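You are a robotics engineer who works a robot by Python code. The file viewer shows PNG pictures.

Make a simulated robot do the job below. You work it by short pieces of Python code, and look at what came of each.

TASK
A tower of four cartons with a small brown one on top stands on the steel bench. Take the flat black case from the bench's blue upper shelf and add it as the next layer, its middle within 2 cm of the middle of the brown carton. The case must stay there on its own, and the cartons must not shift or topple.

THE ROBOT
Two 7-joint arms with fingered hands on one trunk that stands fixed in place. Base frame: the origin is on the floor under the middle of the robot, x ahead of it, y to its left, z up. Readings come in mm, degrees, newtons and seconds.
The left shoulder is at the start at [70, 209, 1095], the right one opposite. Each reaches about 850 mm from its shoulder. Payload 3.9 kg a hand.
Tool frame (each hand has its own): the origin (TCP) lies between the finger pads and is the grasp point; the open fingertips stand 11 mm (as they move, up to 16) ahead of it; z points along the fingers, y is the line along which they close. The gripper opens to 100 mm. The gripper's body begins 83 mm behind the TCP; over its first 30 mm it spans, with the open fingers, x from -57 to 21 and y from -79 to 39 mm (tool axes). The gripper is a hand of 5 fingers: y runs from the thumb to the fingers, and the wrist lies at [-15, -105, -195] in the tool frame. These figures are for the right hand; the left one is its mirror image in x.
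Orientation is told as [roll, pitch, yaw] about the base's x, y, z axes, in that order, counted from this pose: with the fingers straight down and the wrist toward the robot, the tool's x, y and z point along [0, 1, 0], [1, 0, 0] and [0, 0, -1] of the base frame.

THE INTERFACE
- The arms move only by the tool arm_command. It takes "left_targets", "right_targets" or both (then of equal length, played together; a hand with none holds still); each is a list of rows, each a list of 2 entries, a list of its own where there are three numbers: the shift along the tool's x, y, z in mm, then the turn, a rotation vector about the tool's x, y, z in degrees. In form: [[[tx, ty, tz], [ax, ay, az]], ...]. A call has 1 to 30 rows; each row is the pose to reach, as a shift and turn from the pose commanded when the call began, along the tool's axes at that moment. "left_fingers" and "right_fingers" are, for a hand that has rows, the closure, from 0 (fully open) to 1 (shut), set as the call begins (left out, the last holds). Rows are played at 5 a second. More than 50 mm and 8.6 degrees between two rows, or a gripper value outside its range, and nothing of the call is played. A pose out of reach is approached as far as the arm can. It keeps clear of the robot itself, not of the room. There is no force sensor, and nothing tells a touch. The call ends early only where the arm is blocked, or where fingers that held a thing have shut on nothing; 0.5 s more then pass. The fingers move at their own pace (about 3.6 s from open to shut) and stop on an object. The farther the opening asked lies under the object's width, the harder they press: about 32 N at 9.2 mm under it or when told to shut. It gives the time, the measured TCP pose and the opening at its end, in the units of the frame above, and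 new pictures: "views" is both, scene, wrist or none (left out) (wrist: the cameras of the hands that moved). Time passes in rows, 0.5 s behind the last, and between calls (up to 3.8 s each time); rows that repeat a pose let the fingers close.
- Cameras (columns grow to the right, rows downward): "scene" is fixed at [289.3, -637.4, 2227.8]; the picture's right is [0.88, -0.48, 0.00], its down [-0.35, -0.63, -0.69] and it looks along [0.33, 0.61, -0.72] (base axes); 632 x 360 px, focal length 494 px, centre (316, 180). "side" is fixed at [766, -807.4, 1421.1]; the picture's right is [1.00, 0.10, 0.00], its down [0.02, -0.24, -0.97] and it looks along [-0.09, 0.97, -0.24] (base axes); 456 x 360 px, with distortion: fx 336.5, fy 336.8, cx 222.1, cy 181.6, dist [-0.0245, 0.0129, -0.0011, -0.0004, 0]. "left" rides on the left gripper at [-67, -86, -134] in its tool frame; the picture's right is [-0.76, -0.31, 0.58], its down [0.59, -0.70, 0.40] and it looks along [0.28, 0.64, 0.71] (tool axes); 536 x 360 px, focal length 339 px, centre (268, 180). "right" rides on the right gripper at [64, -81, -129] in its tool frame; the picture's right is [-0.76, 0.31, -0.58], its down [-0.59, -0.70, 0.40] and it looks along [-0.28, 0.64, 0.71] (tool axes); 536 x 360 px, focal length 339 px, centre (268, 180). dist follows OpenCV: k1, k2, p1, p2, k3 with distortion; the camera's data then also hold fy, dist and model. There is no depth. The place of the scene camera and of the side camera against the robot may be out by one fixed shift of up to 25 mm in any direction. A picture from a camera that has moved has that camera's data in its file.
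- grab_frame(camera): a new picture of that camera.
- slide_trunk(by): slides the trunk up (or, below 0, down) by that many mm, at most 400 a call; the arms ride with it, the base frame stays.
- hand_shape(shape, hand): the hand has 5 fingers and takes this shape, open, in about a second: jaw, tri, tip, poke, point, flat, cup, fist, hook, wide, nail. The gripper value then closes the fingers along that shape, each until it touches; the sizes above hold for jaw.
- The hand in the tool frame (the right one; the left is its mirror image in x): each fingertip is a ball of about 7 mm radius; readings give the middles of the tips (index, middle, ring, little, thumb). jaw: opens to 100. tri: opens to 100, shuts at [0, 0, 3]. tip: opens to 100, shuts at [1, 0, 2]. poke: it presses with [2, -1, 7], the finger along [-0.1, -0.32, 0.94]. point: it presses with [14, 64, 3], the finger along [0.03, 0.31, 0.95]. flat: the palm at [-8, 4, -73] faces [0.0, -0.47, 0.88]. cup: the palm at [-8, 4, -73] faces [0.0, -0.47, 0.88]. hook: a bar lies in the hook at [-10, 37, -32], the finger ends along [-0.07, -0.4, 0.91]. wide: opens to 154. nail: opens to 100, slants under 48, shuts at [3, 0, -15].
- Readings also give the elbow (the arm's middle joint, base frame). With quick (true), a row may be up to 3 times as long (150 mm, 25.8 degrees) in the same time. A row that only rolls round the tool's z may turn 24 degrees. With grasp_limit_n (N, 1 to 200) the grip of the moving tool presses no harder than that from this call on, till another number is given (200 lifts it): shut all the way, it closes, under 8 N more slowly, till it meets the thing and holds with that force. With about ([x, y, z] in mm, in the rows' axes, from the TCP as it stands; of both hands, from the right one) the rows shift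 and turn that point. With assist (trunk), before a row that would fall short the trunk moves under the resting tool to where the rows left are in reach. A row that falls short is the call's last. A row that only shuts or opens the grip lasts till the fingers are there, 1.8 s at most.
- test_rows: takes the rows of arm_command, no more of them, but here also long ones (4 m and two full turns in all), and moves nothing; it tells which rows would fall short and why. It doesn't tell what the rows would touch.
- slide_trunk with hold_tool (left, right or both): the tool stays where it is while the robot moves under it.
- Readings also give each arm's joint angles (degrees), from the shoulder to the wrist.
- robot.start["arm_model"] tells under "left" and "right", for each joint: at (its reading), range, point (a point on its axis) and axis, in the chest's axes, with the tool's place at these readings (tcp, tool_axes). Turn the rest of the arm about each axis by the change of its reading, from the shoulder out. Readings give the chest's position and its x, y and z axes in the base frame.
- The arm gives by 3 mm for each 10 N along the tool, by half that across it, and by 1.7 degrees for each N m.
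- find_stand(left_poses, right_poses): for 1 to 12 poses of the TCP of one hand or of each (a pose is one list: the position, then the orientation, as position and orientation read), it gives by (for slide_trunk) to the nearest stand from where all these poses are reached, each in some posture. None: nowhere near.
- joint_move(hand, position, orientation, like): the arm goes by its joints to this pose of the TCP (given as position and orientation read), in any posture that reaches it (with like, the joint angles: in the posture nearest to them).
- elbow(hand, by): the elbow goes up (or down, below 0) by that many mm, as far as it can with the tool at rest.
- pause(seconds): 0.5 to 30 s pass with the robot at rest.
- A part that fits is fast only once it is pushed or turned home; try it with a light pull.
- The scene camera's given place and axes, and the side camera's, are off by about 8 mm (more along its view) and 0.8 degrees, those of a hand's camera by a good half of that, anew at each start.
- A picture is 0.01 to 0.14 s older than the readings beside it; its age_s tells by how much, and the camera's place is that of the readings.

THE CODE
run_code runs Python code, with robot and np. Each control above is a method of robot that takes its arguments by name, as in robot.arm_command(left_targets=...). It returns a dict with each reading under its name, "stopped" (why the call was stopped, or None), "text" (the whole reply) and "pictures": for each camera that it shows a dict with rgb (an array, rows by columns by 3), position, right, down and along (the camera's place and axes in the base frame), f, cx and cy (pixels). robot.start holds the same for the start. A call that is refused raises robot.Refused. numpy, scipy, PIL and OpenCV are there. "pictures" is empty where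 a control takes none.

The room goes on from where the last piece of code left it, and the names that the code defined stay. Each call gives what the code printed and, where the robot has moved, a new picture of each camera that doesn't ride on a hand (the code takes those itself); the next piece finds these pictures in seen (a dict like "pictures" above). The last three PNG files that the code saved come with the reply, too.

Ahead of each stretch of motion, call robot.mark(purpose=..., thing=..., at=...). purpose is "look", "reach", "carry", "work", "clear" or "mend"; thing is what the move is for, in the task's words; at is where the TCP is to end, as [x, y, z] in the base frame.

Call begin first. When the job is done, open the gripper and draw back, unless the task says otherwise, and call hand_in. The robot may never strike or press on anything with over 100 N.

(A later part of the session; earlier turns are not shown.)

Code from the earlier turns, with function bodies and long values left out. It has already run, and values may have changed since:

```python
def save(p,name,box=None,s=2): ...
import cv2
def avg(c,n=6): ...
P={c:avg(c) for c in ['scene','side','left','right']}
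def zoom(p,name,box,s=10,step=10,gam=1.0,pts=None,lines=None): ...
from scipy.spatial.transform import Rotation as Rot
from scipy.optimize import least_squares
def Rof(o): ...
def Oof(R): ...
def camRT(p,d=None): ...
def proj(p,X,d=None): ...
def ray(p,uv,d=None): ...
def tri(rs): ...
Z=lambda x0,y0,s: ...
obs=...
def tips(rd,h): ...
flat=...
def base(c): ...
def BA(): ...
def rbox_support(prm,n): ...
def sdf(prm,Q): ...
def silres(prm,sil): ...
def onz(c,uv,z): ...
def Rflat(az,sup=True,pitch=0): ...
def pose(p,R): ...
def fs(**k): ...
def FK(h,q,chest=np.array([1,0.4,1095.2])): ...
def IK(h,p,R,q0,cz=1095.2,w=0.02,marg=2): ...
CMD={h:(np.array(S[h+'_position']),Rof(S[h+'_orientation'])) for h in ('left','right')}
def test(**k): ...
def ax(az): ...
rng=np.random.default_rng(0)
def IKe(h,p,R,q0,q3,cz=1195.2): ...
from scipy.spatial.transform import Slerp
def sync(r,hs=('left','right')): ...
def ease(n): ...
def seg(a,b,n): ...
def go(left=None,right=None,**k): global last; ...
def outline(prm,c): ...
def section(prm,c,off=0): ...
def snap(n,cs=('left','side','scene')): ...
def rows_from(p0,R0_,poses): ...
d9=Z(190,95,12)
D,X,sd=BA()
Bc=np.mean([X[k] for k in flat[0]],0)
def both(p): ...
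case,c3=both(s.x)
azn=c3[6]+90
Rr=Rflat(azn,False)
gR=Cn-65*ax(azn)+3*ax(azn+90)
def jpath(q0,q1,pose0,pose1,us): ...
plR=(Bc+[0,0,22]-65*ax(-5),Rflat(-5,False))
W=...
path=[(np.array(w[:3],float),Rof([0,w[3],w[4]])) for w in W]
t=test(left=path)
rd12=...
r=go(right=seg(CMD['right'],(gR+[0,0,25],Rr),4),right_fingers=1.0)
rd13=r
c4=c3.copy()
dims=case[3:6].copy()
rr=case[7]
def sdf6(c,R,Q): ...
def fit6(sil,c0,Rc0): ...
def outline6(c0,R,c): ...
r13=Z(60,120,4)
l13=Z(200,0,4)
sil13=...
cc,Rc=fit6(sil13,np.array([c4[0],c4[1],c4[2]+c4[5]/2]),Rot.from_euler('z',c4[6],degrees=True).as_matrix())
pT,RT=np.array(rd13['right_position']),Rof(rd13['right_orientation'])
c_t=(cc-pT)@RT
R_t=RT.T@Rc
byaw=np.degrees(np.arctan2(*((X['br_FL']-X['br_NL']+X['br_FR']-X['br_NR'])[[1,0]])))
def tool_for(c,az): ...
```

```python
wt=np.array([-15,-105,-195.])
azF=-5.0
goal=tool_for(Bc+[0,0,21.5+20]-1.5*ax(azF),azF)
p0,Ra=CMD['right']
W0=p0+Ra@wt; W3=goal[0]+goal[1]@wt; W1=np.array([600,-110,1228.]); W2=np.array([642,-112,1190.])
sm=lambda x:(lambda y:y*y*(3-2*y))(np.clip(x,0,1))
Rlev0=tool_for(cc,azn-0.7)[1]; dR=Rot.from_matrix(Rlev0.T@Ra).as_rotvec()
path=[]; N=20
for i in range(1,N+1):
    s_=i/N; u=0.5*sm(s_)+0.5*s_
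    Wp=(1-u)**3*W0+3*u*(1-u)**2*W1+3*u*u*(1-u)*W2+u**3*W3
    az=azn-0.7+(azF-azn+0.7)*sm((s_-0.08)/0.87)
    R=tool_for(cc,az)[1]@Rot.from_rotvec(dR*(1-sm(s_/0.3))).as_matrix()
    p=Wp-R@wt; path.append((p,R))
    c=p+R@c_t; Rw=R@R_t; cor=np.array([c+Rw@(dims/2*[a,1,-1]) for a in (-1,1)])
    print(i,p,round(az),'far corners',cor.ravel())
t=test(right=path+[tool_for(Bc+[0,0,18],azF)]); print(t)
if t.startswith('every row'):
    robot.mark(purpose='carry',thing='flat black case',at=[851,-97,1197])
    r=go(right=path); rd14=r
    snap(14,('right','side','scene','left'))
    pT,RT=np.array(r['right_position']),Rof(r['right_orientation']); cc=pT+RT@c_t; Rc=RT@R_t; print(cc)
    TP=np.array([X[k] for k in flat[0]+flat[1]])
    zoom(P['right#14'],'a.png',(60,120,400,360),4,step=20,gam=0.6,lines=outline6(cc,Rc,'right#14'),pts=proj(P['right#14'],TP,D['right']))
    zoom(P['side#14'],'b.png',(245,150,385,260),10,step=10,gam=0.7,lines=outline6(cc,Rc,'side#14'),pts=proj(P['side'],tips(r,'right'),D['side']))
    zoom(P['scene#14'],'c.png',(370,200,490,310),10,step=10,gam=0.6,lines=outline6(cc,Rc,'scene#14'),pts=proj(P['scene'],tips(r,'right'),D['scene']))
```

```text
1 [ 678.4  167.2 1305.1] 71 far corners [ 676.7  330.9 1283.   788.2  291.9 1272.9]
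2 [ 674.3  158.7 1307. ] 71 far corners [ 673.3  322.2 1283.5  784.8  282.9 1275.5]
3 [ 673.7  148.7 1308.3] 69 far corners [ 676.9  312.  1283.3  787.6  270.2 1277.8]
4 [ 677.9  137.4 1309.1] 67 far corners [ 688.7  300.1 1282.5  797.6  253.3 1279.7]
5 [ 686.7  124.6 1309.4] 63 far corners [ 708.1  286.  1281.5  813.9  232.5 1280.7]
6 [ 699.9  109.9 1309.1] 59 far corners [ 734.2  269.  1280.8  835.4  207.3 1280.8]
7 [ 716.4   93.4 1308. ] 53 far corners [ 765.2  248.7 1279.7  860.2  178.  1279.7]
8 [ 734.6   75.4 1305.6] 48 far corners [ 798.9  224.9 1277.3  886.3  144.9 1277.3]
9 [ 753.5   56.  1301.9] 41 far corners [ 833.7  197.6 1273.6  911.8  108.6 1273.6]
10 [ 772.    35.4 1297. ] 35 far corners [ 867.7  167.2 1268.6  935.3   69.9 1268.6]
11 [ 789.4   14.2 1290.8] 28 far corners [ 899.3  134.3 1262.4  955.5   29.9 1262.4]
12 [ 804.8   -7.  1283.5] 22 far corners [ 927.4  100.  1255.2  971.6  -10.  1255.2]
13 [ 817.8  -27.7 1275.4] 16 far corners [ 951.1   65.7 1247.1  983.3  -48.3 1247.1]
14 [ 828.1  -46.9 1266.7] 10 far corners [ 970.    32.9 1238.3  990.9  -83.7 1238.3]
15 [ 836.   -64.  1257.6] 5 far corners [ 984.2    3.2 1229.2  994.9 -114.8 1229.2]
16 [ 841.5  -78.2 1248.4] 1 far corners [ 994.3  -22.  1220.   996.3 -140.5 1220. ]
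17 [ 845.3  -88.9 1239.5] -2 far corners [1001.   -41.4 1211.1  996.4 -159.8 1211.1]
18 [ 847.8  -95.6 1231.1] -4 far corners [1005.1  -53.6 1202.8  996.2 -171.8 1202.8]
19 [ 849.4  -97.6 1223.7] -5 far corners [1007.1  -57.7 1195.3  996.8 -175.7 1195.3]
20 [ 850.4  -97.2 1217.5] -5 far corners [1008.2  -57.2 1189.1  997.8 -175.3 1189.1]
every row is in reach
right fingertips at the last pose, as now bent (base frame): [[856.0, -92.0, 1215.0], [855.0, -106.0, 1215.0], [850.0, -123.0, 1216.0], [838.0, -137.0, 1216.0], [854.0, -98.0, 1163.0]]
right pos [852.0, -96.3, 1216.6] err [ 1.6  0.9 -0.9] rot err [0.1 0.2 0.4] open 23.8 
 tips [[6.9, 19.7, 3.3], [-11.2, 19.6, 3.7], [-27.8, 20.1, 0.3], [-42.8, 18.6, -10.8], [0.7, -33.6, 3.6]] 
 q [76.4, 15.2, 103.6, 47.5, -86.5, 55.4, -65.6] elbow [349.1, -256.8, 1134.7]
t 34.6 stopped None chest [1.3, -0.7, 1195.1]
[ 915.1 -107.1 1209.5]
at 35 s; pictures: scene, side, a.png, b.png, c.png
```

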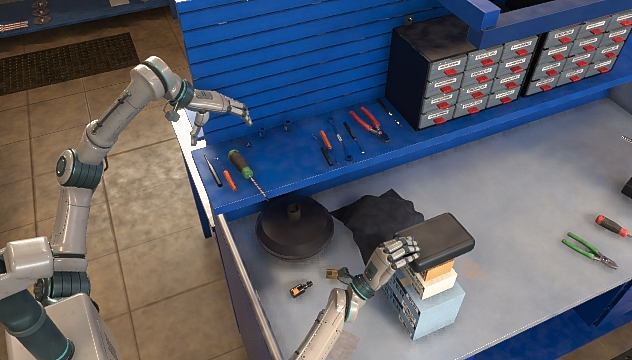

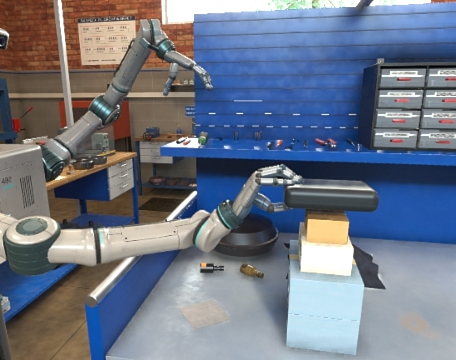

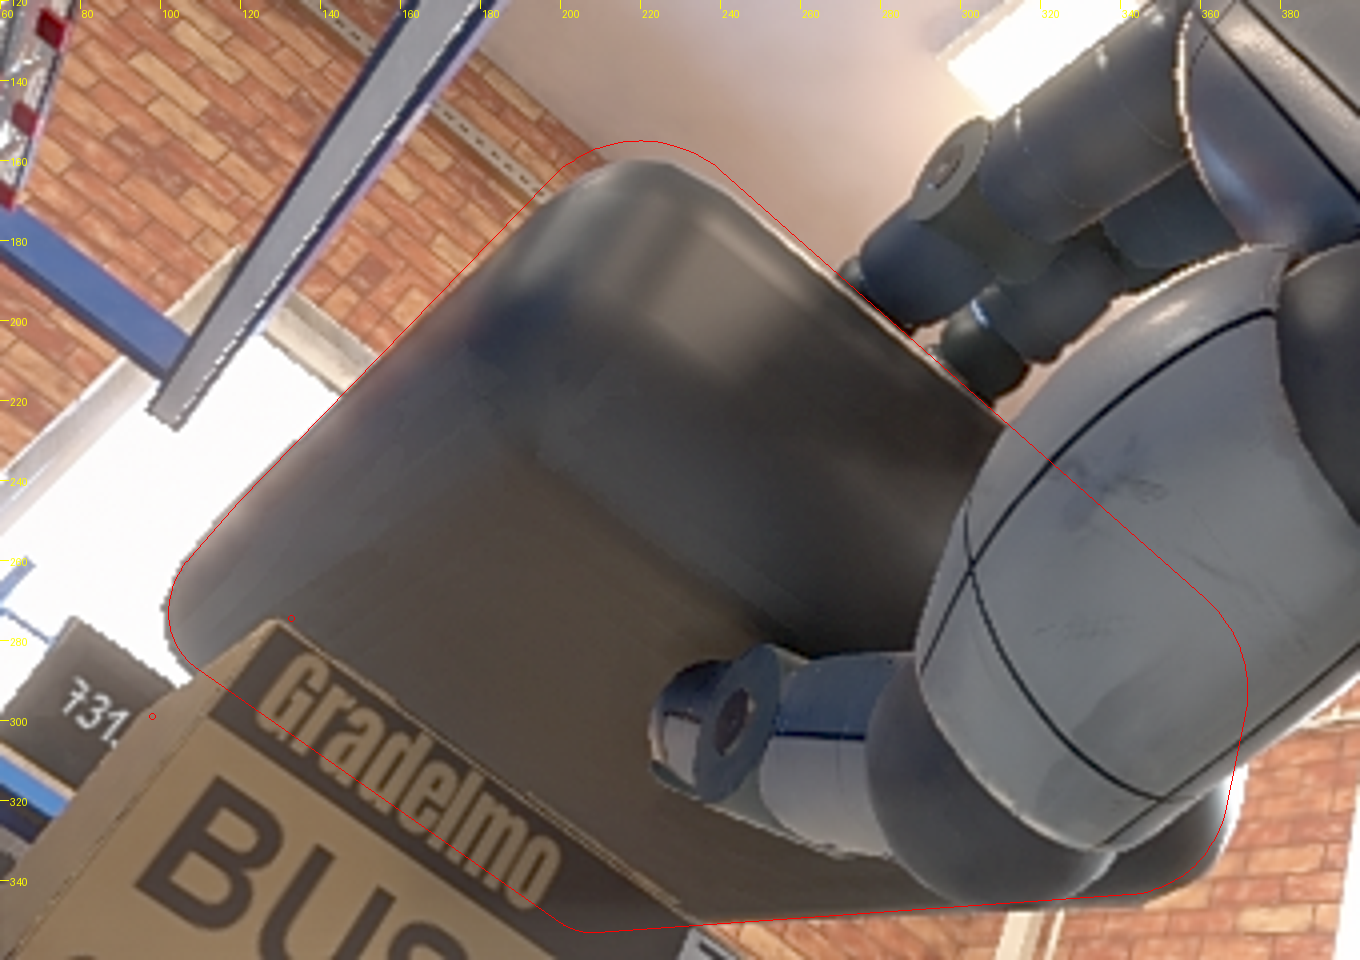

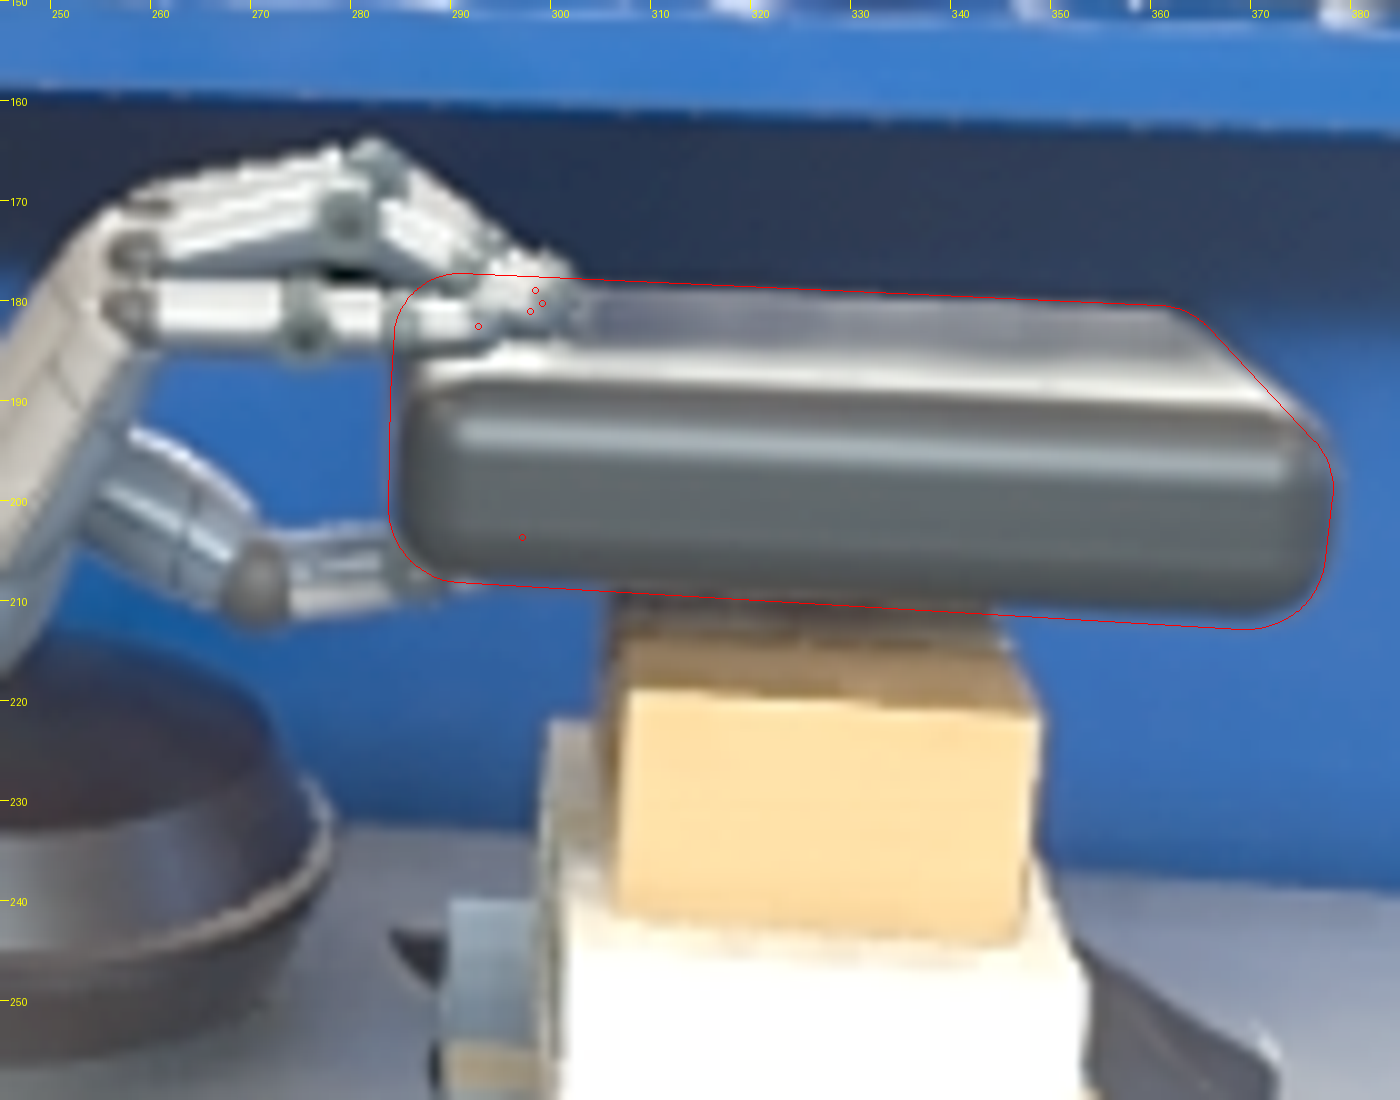

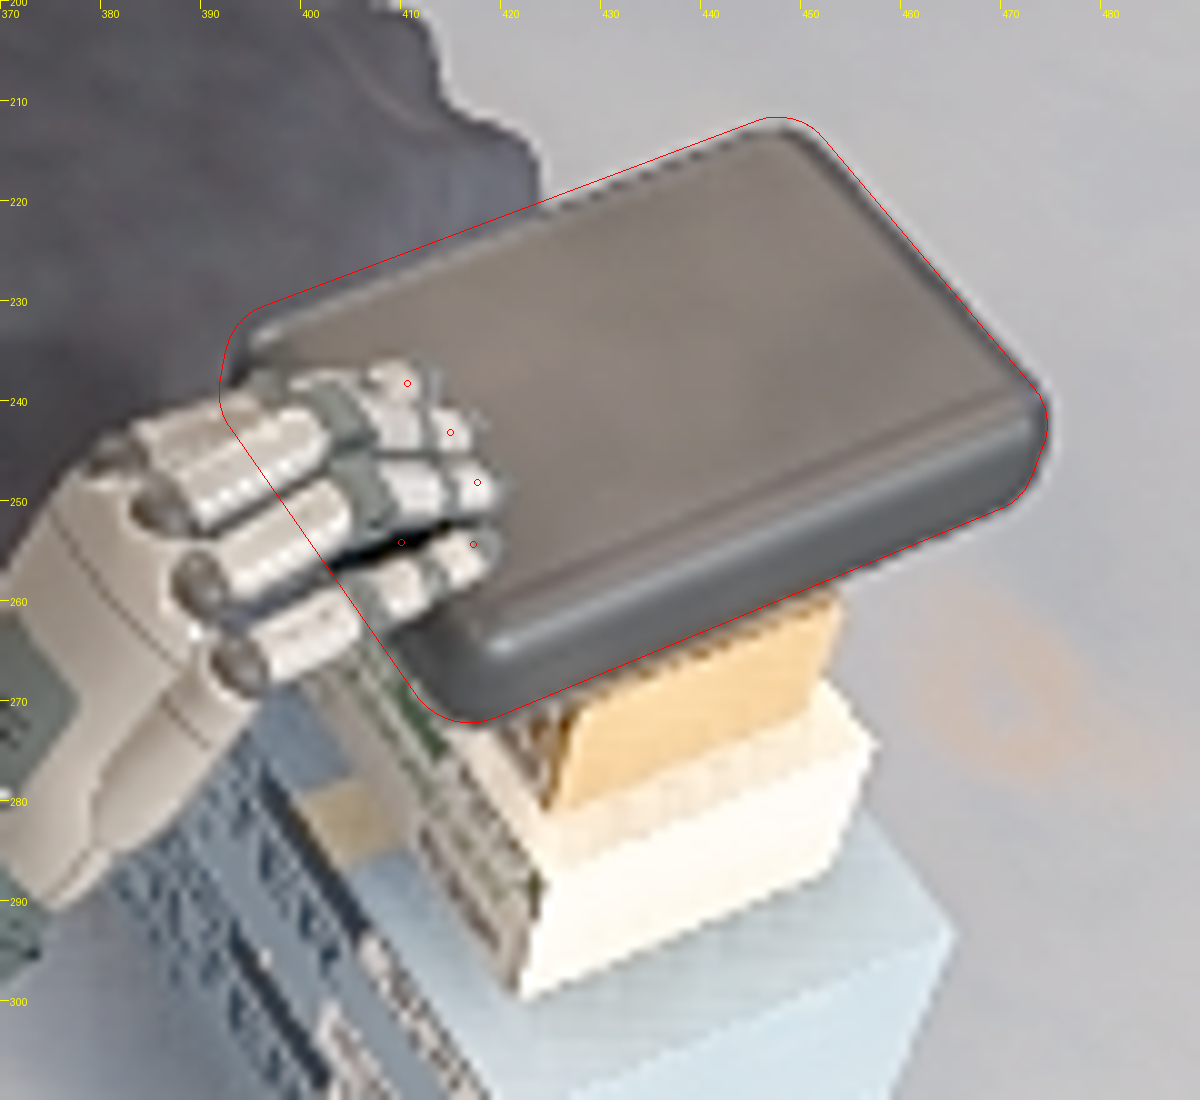

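```python
d14=Z(245,150,10); s14=Z(370,200,10)
sil14={'right#14':[r13(*q) for q in [(178,657),(163,605),(183,560),(250,488),(350,386),(450,289),(540,203),(610,163),(645,159),(690,170),(750,207),(850,287),(930,355),(1000,420),(720,926),(850,916),(960,908),(1130,902),(1200,870),(1227,820)]],
'side#14':[d14(*q) for q in [(700,287),(900,296),(1150,306),(1200,325),(1270,385),(1320,428),(1335,480),(1330,560),(1300,607),(1250,620),(1100,613),(1020,608),(560,584),(470,578),(392,510),(395,420)]],
'scene#14':[s14(*q) for q in [(225,365),(250,316),(350,278),(450,241),(600,186),(750,130),(785,123),(820,139),(900,226),(980,314),(1042,388),(1050,425),(1035,480),(1005,511),(900,556),(700,641),(560,697),(480,726),(430,710),(390,660)]]}
cc1,Rc1=fit6(sil14,cc,Rc)
print(cc1,'up',np.round(Rc1[:,2],3).tolist(),'az',np.degrees(np.arctan2(Rc1[1,1],Rc1[0,1])),'offset',cc1-Bc)
cc2,Rc2=fit6({k:v for k,v in sil14.items() if 'right' not in k},cc,Rc)
print(cc2,'up',np.round(Rc2[:,2],3).tolist(),'offset',cc2-Bc)
T=tips(rd14,'right'); print((T-cc1)@Rc1); print('thumb to carton face',(X['br_NL']-T[4])@ax(-5))
zoom(P['right#14'],'a.png',(60,120,400,360),3,step=20,gam=0.6,lines=outline6(cc1,Rc1,'right#14'))
```

```text
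res [ 0.1  0.7  0.8  0.1  0.8  0.6  0.4 -0.5 -0.6 -0.9 -0.   0.8  0.9  0.3  1.2  0.5  0.1  0.6  0.2 -0.2  0.6  0.4  0.3  0.   0.4  0.7 -0.4  0.  -0.1
 -0.5 -0.5 -0.6 -0.6 -0.8  0.2 -0.8  0.2  0.9  0.5  0.1 -0.5 -1.  -0.7 -0.1  0.3  0.5  0.2  0.   0.5  1.   1.   0.9  0.3  0.1  0.5  0.8] 
sd [0.4 0.3 0.3 0.3 0.4 0.3] x [ 0.3 -0.6 -0.2  0.3 -1.3  0.6]
[ 915.4 -107.7 1209.3] up [0.001, 0.022, 1.0] az -3.9854095663758646 offset [ 0.5  0.8 40.2]
res [ 0.2  0.1  0.1 -0.5  0.1  0.6 -0.2  0.3  0.3 -0.2 -0.1 -0.1  0.  -0.1 -0.4 -0.7  0.4  0.7  0.4  0.3 -0.  -0.2 -0.3 -0.5  0.   0.5  0.2 -0.5 -0.3
  0.1  0.3  0.7  0.4  0.3  0.4  0.6] 
sd [0.6 0.7 0.6 0.5 0.6 0.6] x [-0.1 -1.6  0.8  0.3 -1.5 -0.1]
[ 915.  -108.7 1210.2] up [0.001, 0.026, 1.0] offset [ 0.1 -0.2 41.1]
[[-15.1 -60.4  26.6]
 [  3.  -60.   27.7]
 [ 19.5 -63.4  29.4]
 [ 34.6 -74.5  29.1]
 [ -5.2 -61.  -26.2]]
thumb to carton face 20.439570942311935
at 35 s; pictures: a.png
```

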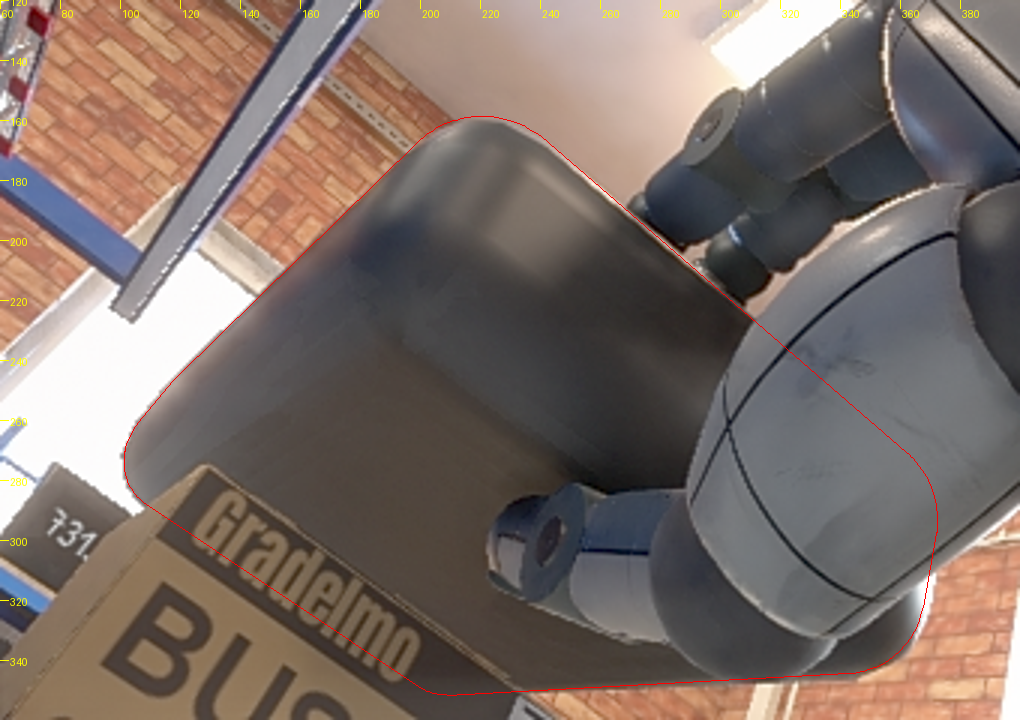

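```python
dRw=(Rot.from_rotvec([0,0,-0.8],degrees=True)*Rot.from_rotvec(1.9*ax(-5),degrees=True)).as_matrix()
p0,Ra=CMD['right']; cm=p0+Ra@((cc1-pT)@RT)
gl=(cm+dRw@(p0-cm)+[-0.5,-0.3,-19.5],dRw@Ra)
sl=Slerp([0,1],Rot.from_matrix([Ra,gl[1]]))
path=[(p0+(gl[0]-p0)*u,sl(min(1,u*1.2)).as_matrix()) for u in (0.15,0.4,0.63,0.8,0.92,1.0)]
r=go(right=path); rd15=r
snap(15,('right','side','scene'))
fin=(Bc+[0,0,21.5],Rot.from_euler('z',-95,degrees=True).as_matrix())
zoom(P['right#15'],'a.png',(40,120,400,360),4,step=20,gam=0.5,lines=outline6(*fin,'right#15'))
zoom(P['side#15'],'b.png',(245,150,385,260),10,step=10,gam=0.7,lines=outline6(*fin,'side#15'))
```

```text
right pos [851.1, -96.4, 1199.6] err [1.1 0.5 1.4] rot err [-0.3 -0.   0.2] open 23.8 
 tips [[6.1, 20.5, 4.3], [-11.2, 19.6, 3.7], [-28.0, 18.8, 0.8], [-43.5, 17.8, -11.0], [1.2, -32.5, 4.5]] 
 q [74.3, 12.9, 105.1, 44.5, -89.9, 57.9, -64.4] elbow [349.6, -243.7, 1125.4]
t 36.2 stopped None chest [-0.3, -0.4, 1195.1]
at 36 s; pictures: scene, side, a.png, b.png
```

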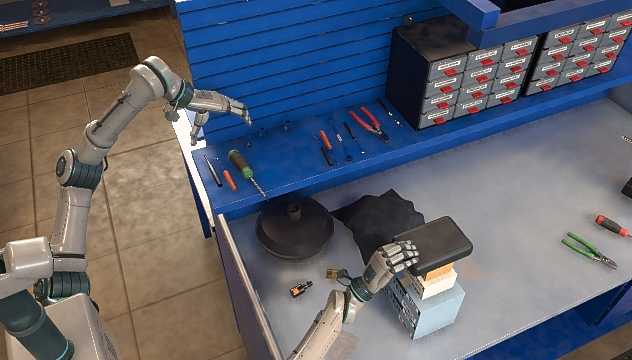

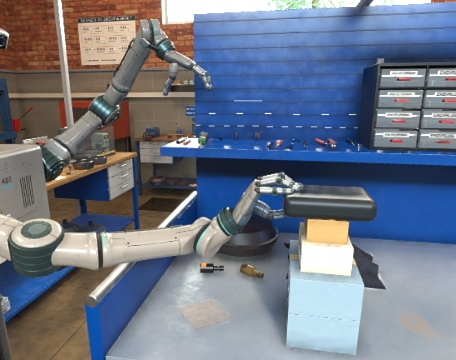

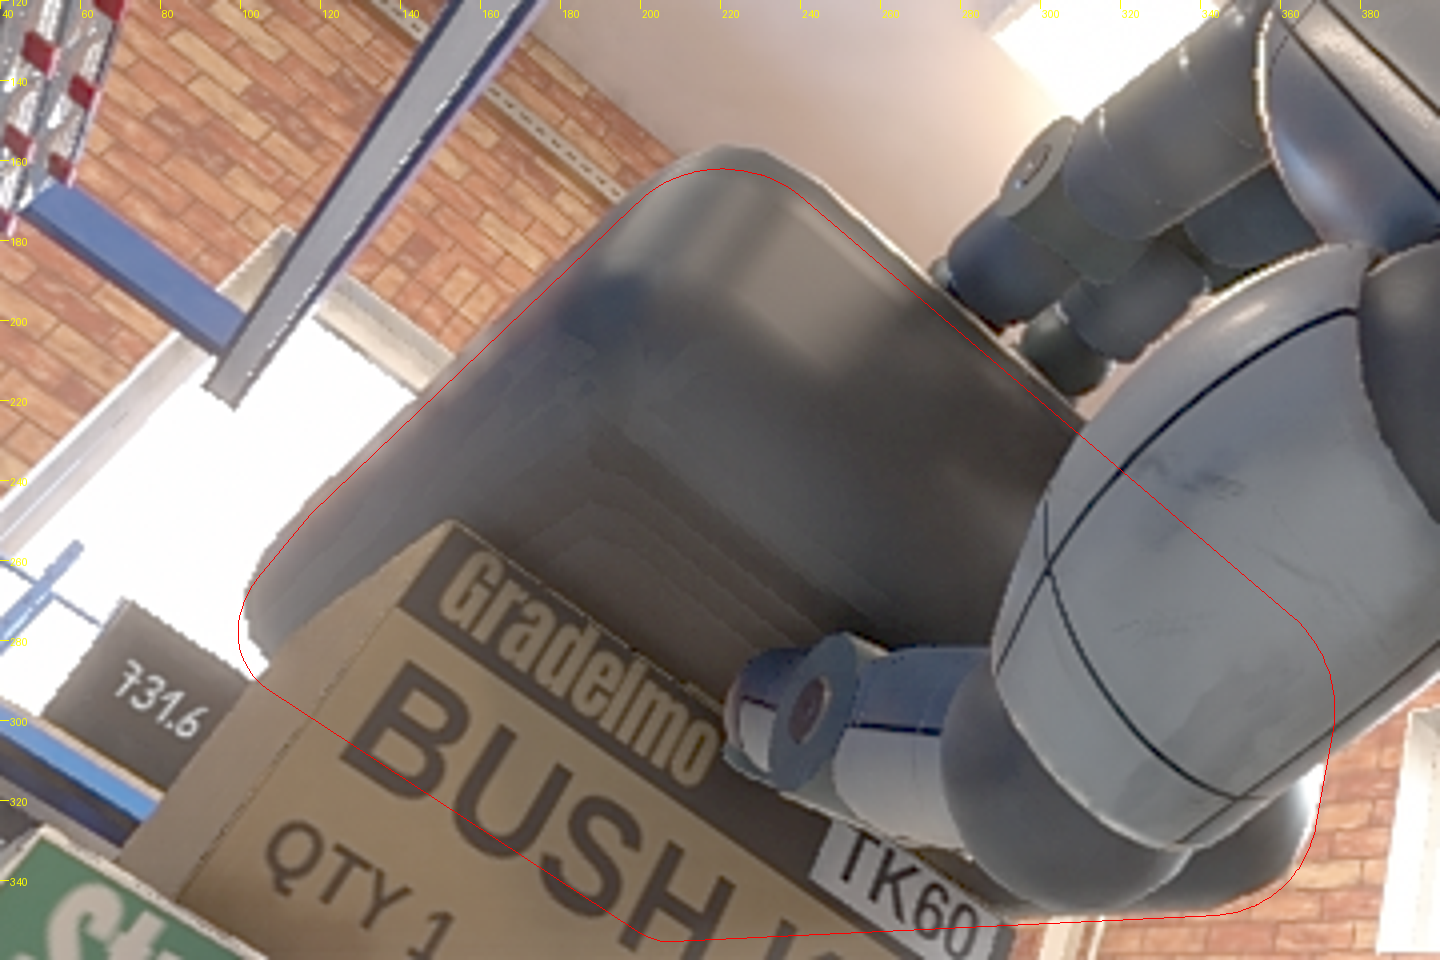

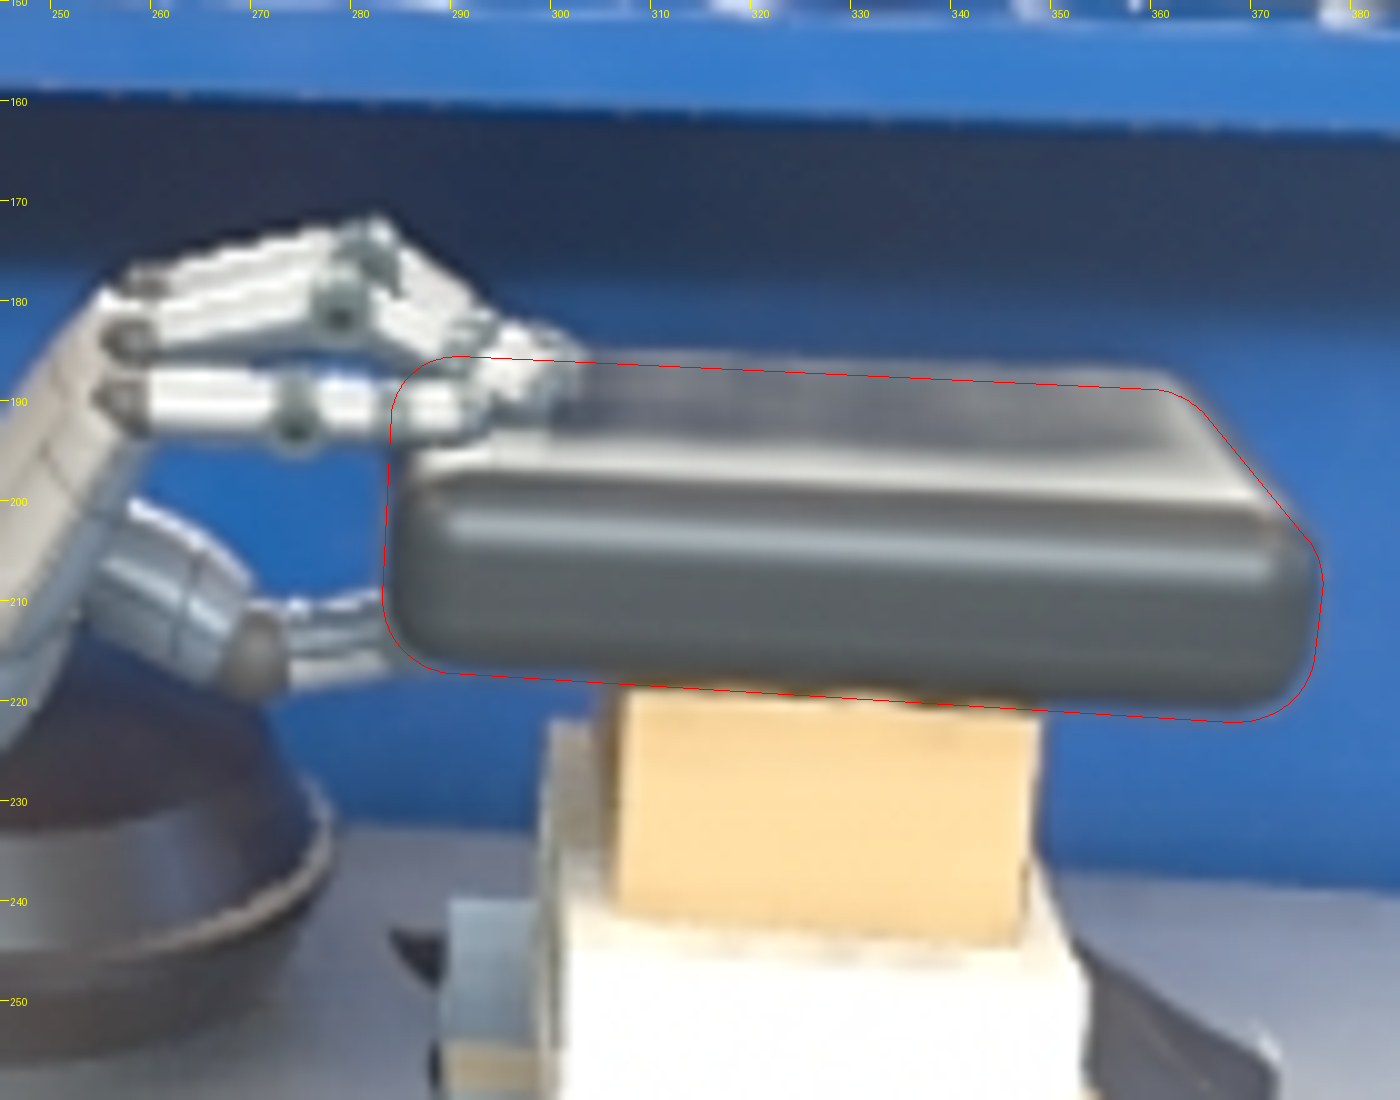

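```python
robot.mark(purpose='clear',thing='flat black case',at=[690,-84,1260])
r=go(right=[CMD['right']],right_fingers=0.25)
print(tips(r,'right'))
snap(16,('right','side','scene'))
zoom(P['right#16'],'a.png',(40,120,400,360),3,step=20,gam=0.5,lines=outline6(*fin,'right#16'))
zoom(P['side#16'],'b.png',(245,150,385,260),8,step=10,gam=0.7,lines=outline6(*fin,'side#16'))
```

```text
right pos [848.8, -95.7, 1198.6] err [-1.2  1.2  0.4] rot err [-0.1 -0.1  0.4] open 76.3 
 tips [[6.3, 44.2, 2.4], [-10.5, 44.9, 4.4], [-26.8, 44.7, 0.3], [-43.0, 44.9, -15.8], [0.1, -45.5, 3.0]] 
 q [74.3, 12.9, 105.1, 44.6, -89.8, 58.2, -64.4] elbow [348.7, -244.4, 1124.3]
t 37.6 stopped None chest [-0.7, -0.5, 1195.0]
[[ 852.4  -87.  1242.3]
 [ 853.  -103.9 1244. ]
 [ 847.6 -119.7 1244.8]
 [ 830.2 -134.5 1246.2]
 [ 851.1  -98.5 1153.1]]
at 38 s; pictures: scene, side, a.png, b.png
```

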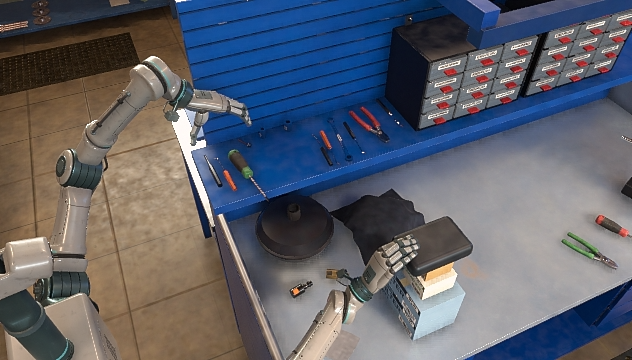

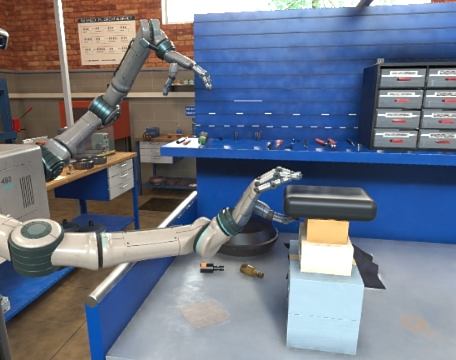

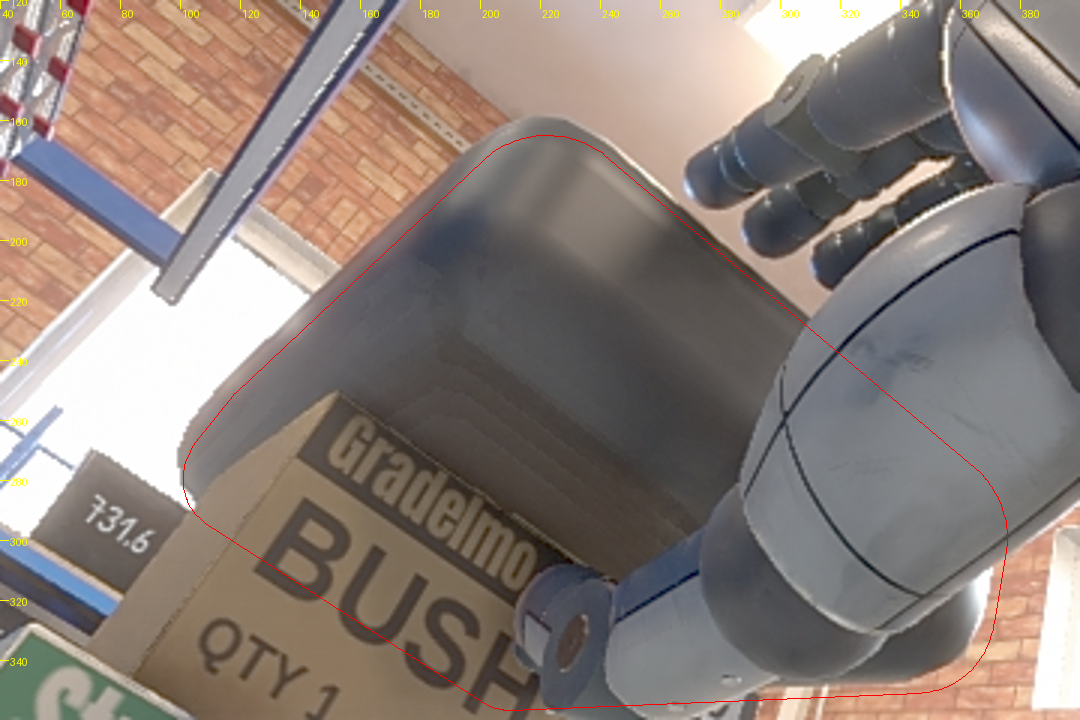

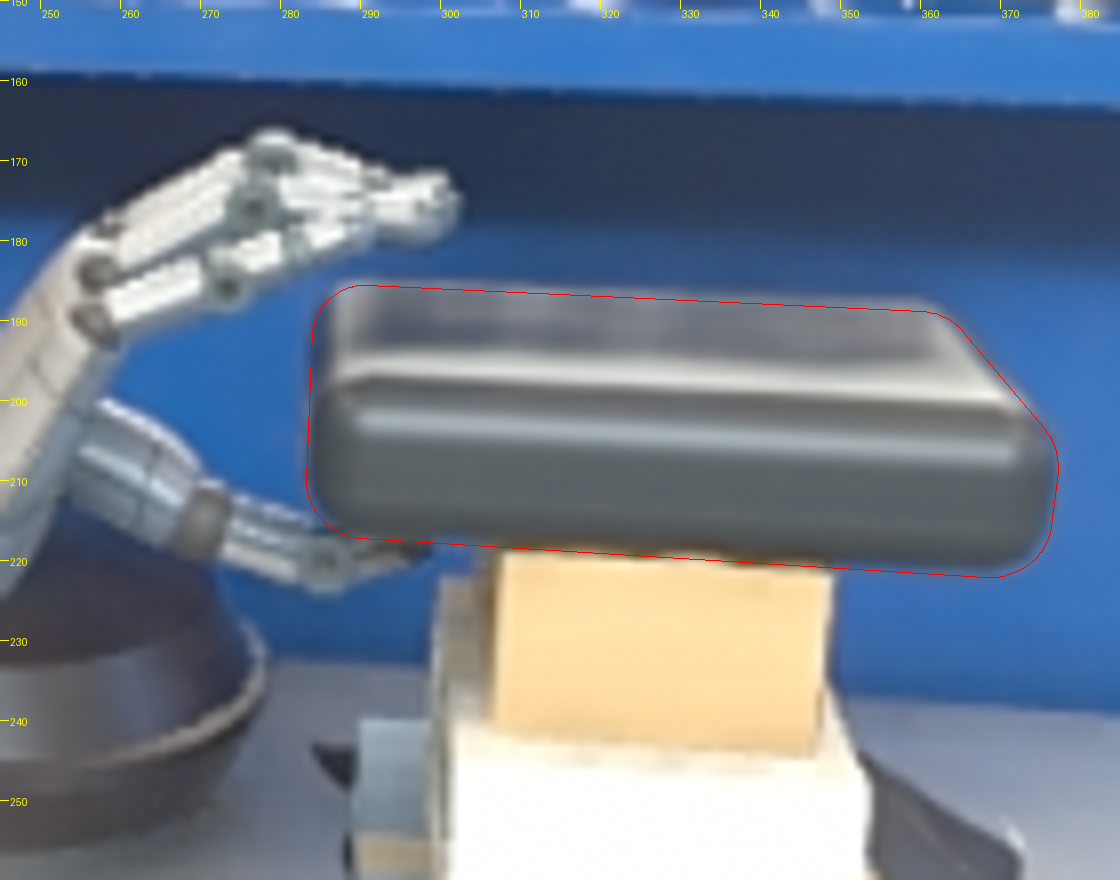

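```python
p0,Ra=CMD['right']; b=-ax(-5)
path=[(p0+b*d+[0,0,z],Ra) for d,z in [(8,0),(26,0),(52,0),(82,8),(112,26),(138,46),(154,58),(160,62)]]
t=test(right=path); print(t)
if t.startswith('every row'):
    r=go(right=path,right_fingers=0.0)
    snap(17,('right','side','scene'))
    TP=np.array([X[k] for k in flat[0]+flat[1]+flat[2]+['blb_NR','blb_FR']])
    zoom(P['right#17'],'a.png',(0,120,400,360),3,step=20,gam=0.6,lines=outline6(*fin,'right#17'))
    zoom(P['side#17'],'b.png',(260,170,400,360),6,step=10,gam=0.8,lines=outline6(*fin,'side#17'),pts=[o['side'] for k,o in obs.items() if 'side' in o])
    zoom(P['scene#17'],'c.png',(365,200,490,350),7,step=10,gam=0.8,lines=outline6(*fin,'scene#17'),pts=[o['scene'] for k,o in obs.items() if 'scene' in o])
```

```text
every row is in reach
right fingertips at the last pose, as now bent (base frame): [[695.0, -74.0, 1304.0], [694.0, -91.0, 1306.0], [689.0, -107.0, 1307.0], [672.0, -121.0, 1309.0], [693.0, -85.0, 1215.0]]
right pos [689.9, -82.2, 1261.1] err [-0.7  0.7  0.9] rot err [-0.1 -0.   0.2] open 99.8 
 tips [[6.0, 55.1, -0.7], [-10.6, 56.2, 4.5], [-27.6, 56.8, -0.1], [-42.4, 53.3, -20.8], [-0.4, -58.2, 3.2]] 
 q [64.7, 36.2, 114.0, 101.7, -73.3, 70.9, -106.4] elbow [299.2, -355.3, 1103.4]
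t 39.4 stopped None chest [-0.2, 0.7, 1195.9]
at 39 s; pictures: scene, side, a.png, b.png, c.png
```

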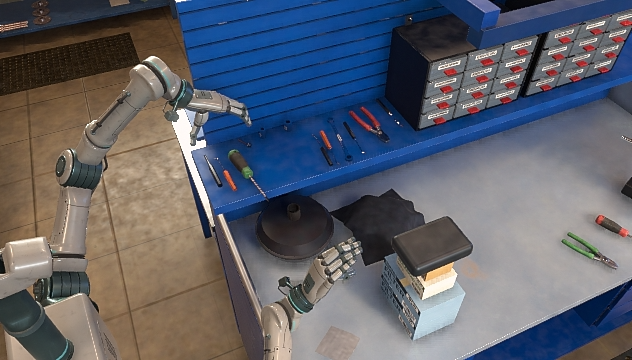

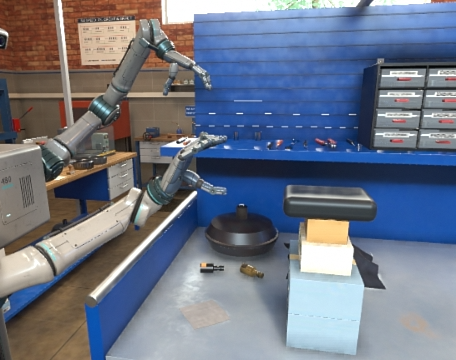

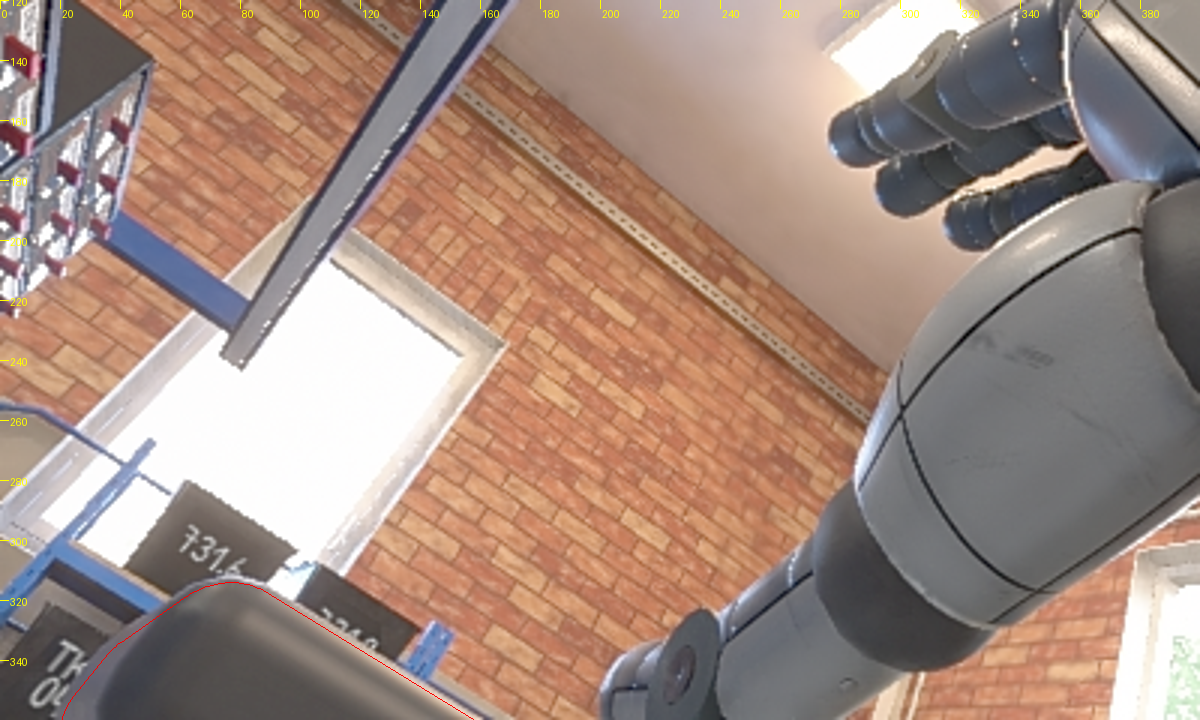

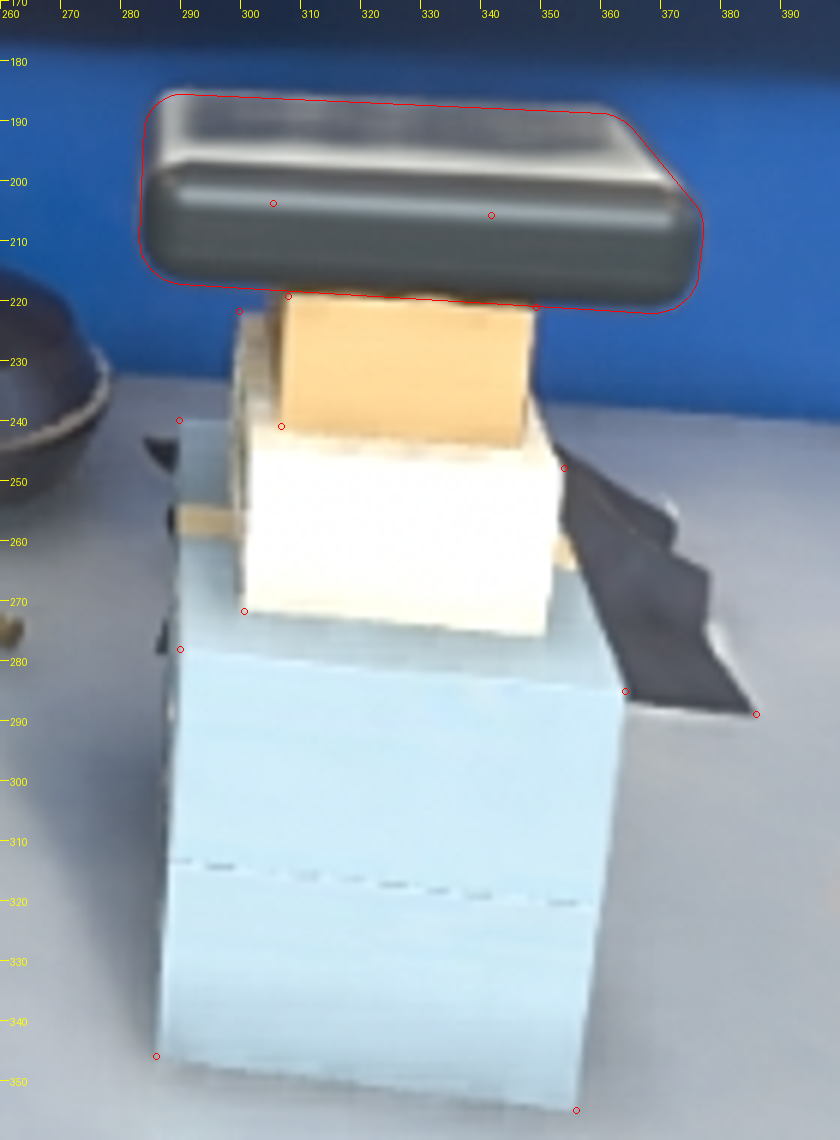

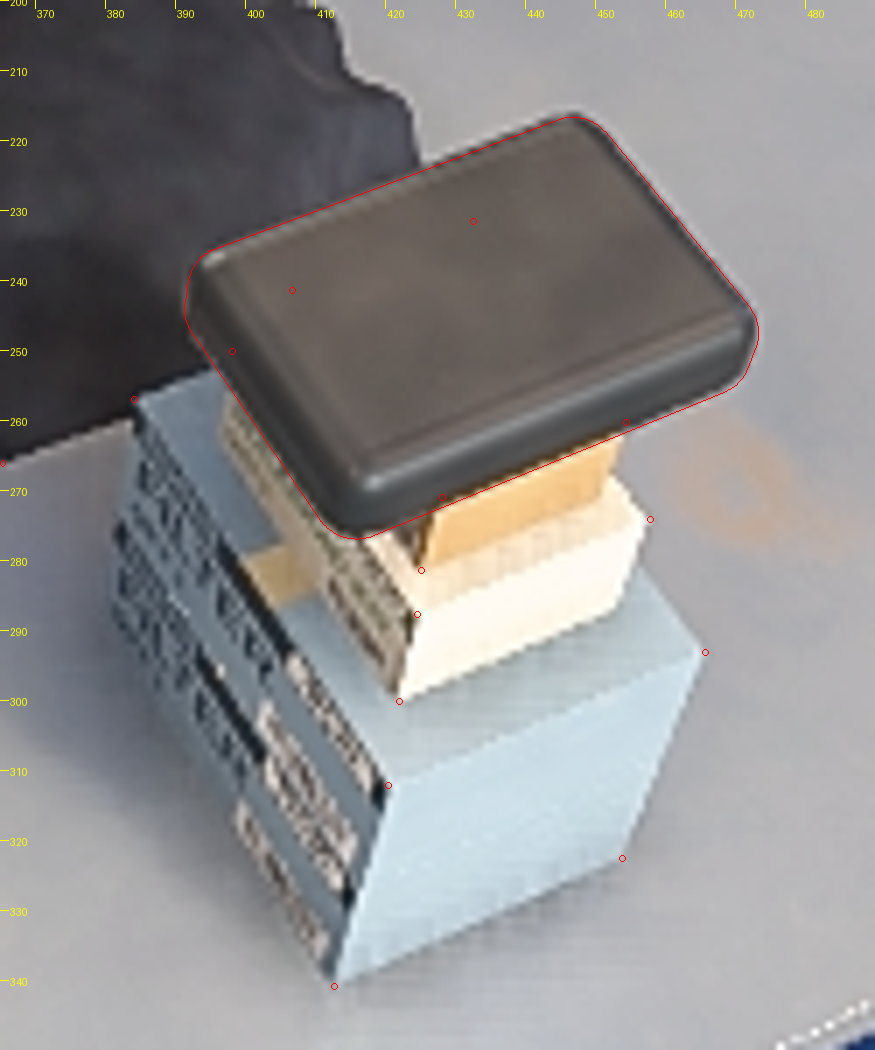

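```python
a=P['scene']['rgb'][85:310,190:420]; b_=P['scene#17']['rgb'][85:310,190:420]
save(np.concatenate([a,b_],1),'a.png',s=3.4)
```

```text
at 39 s; pictures: a.png
```

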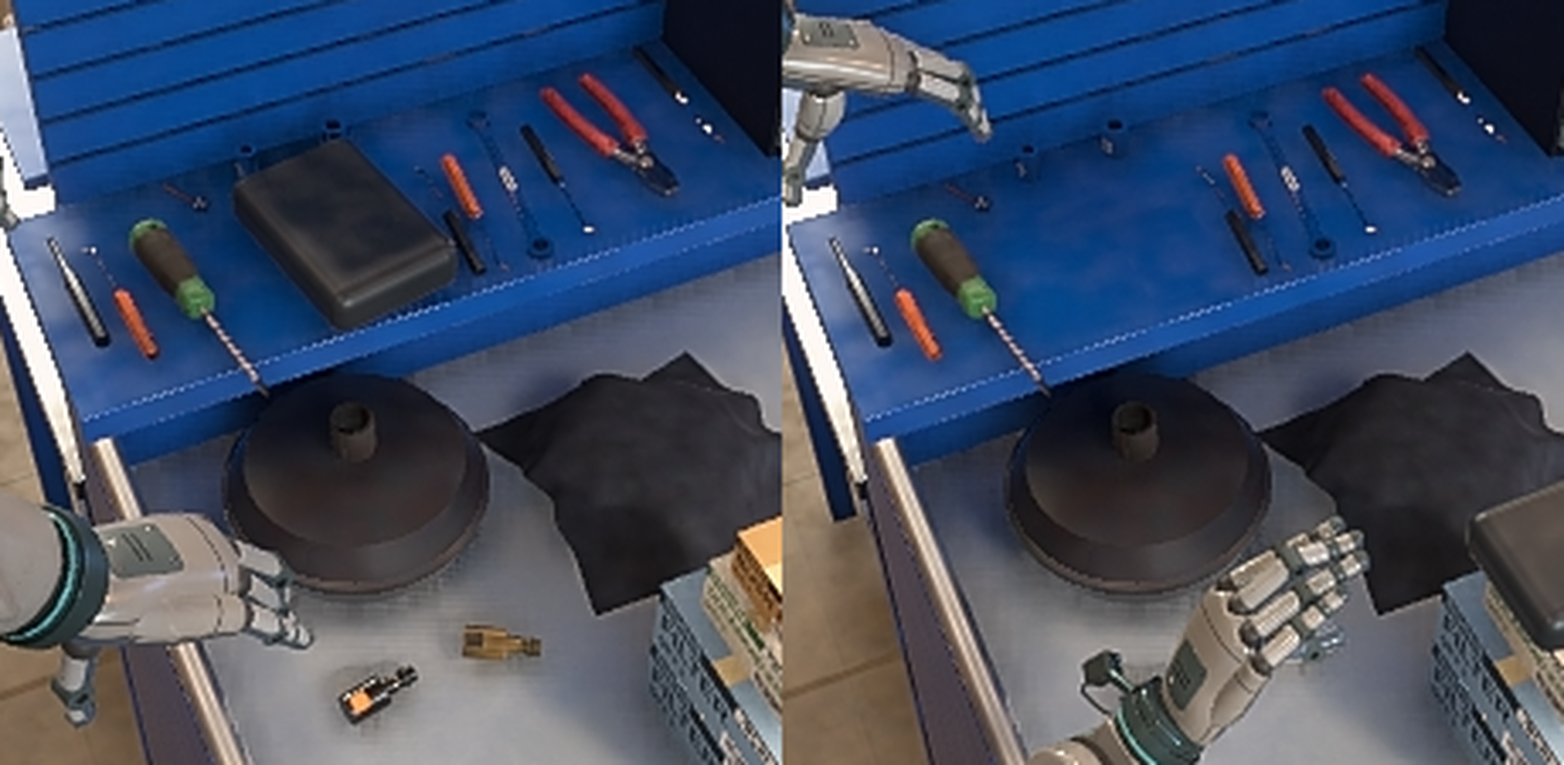

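Request:
hand_in()

```text
Handed in.
```

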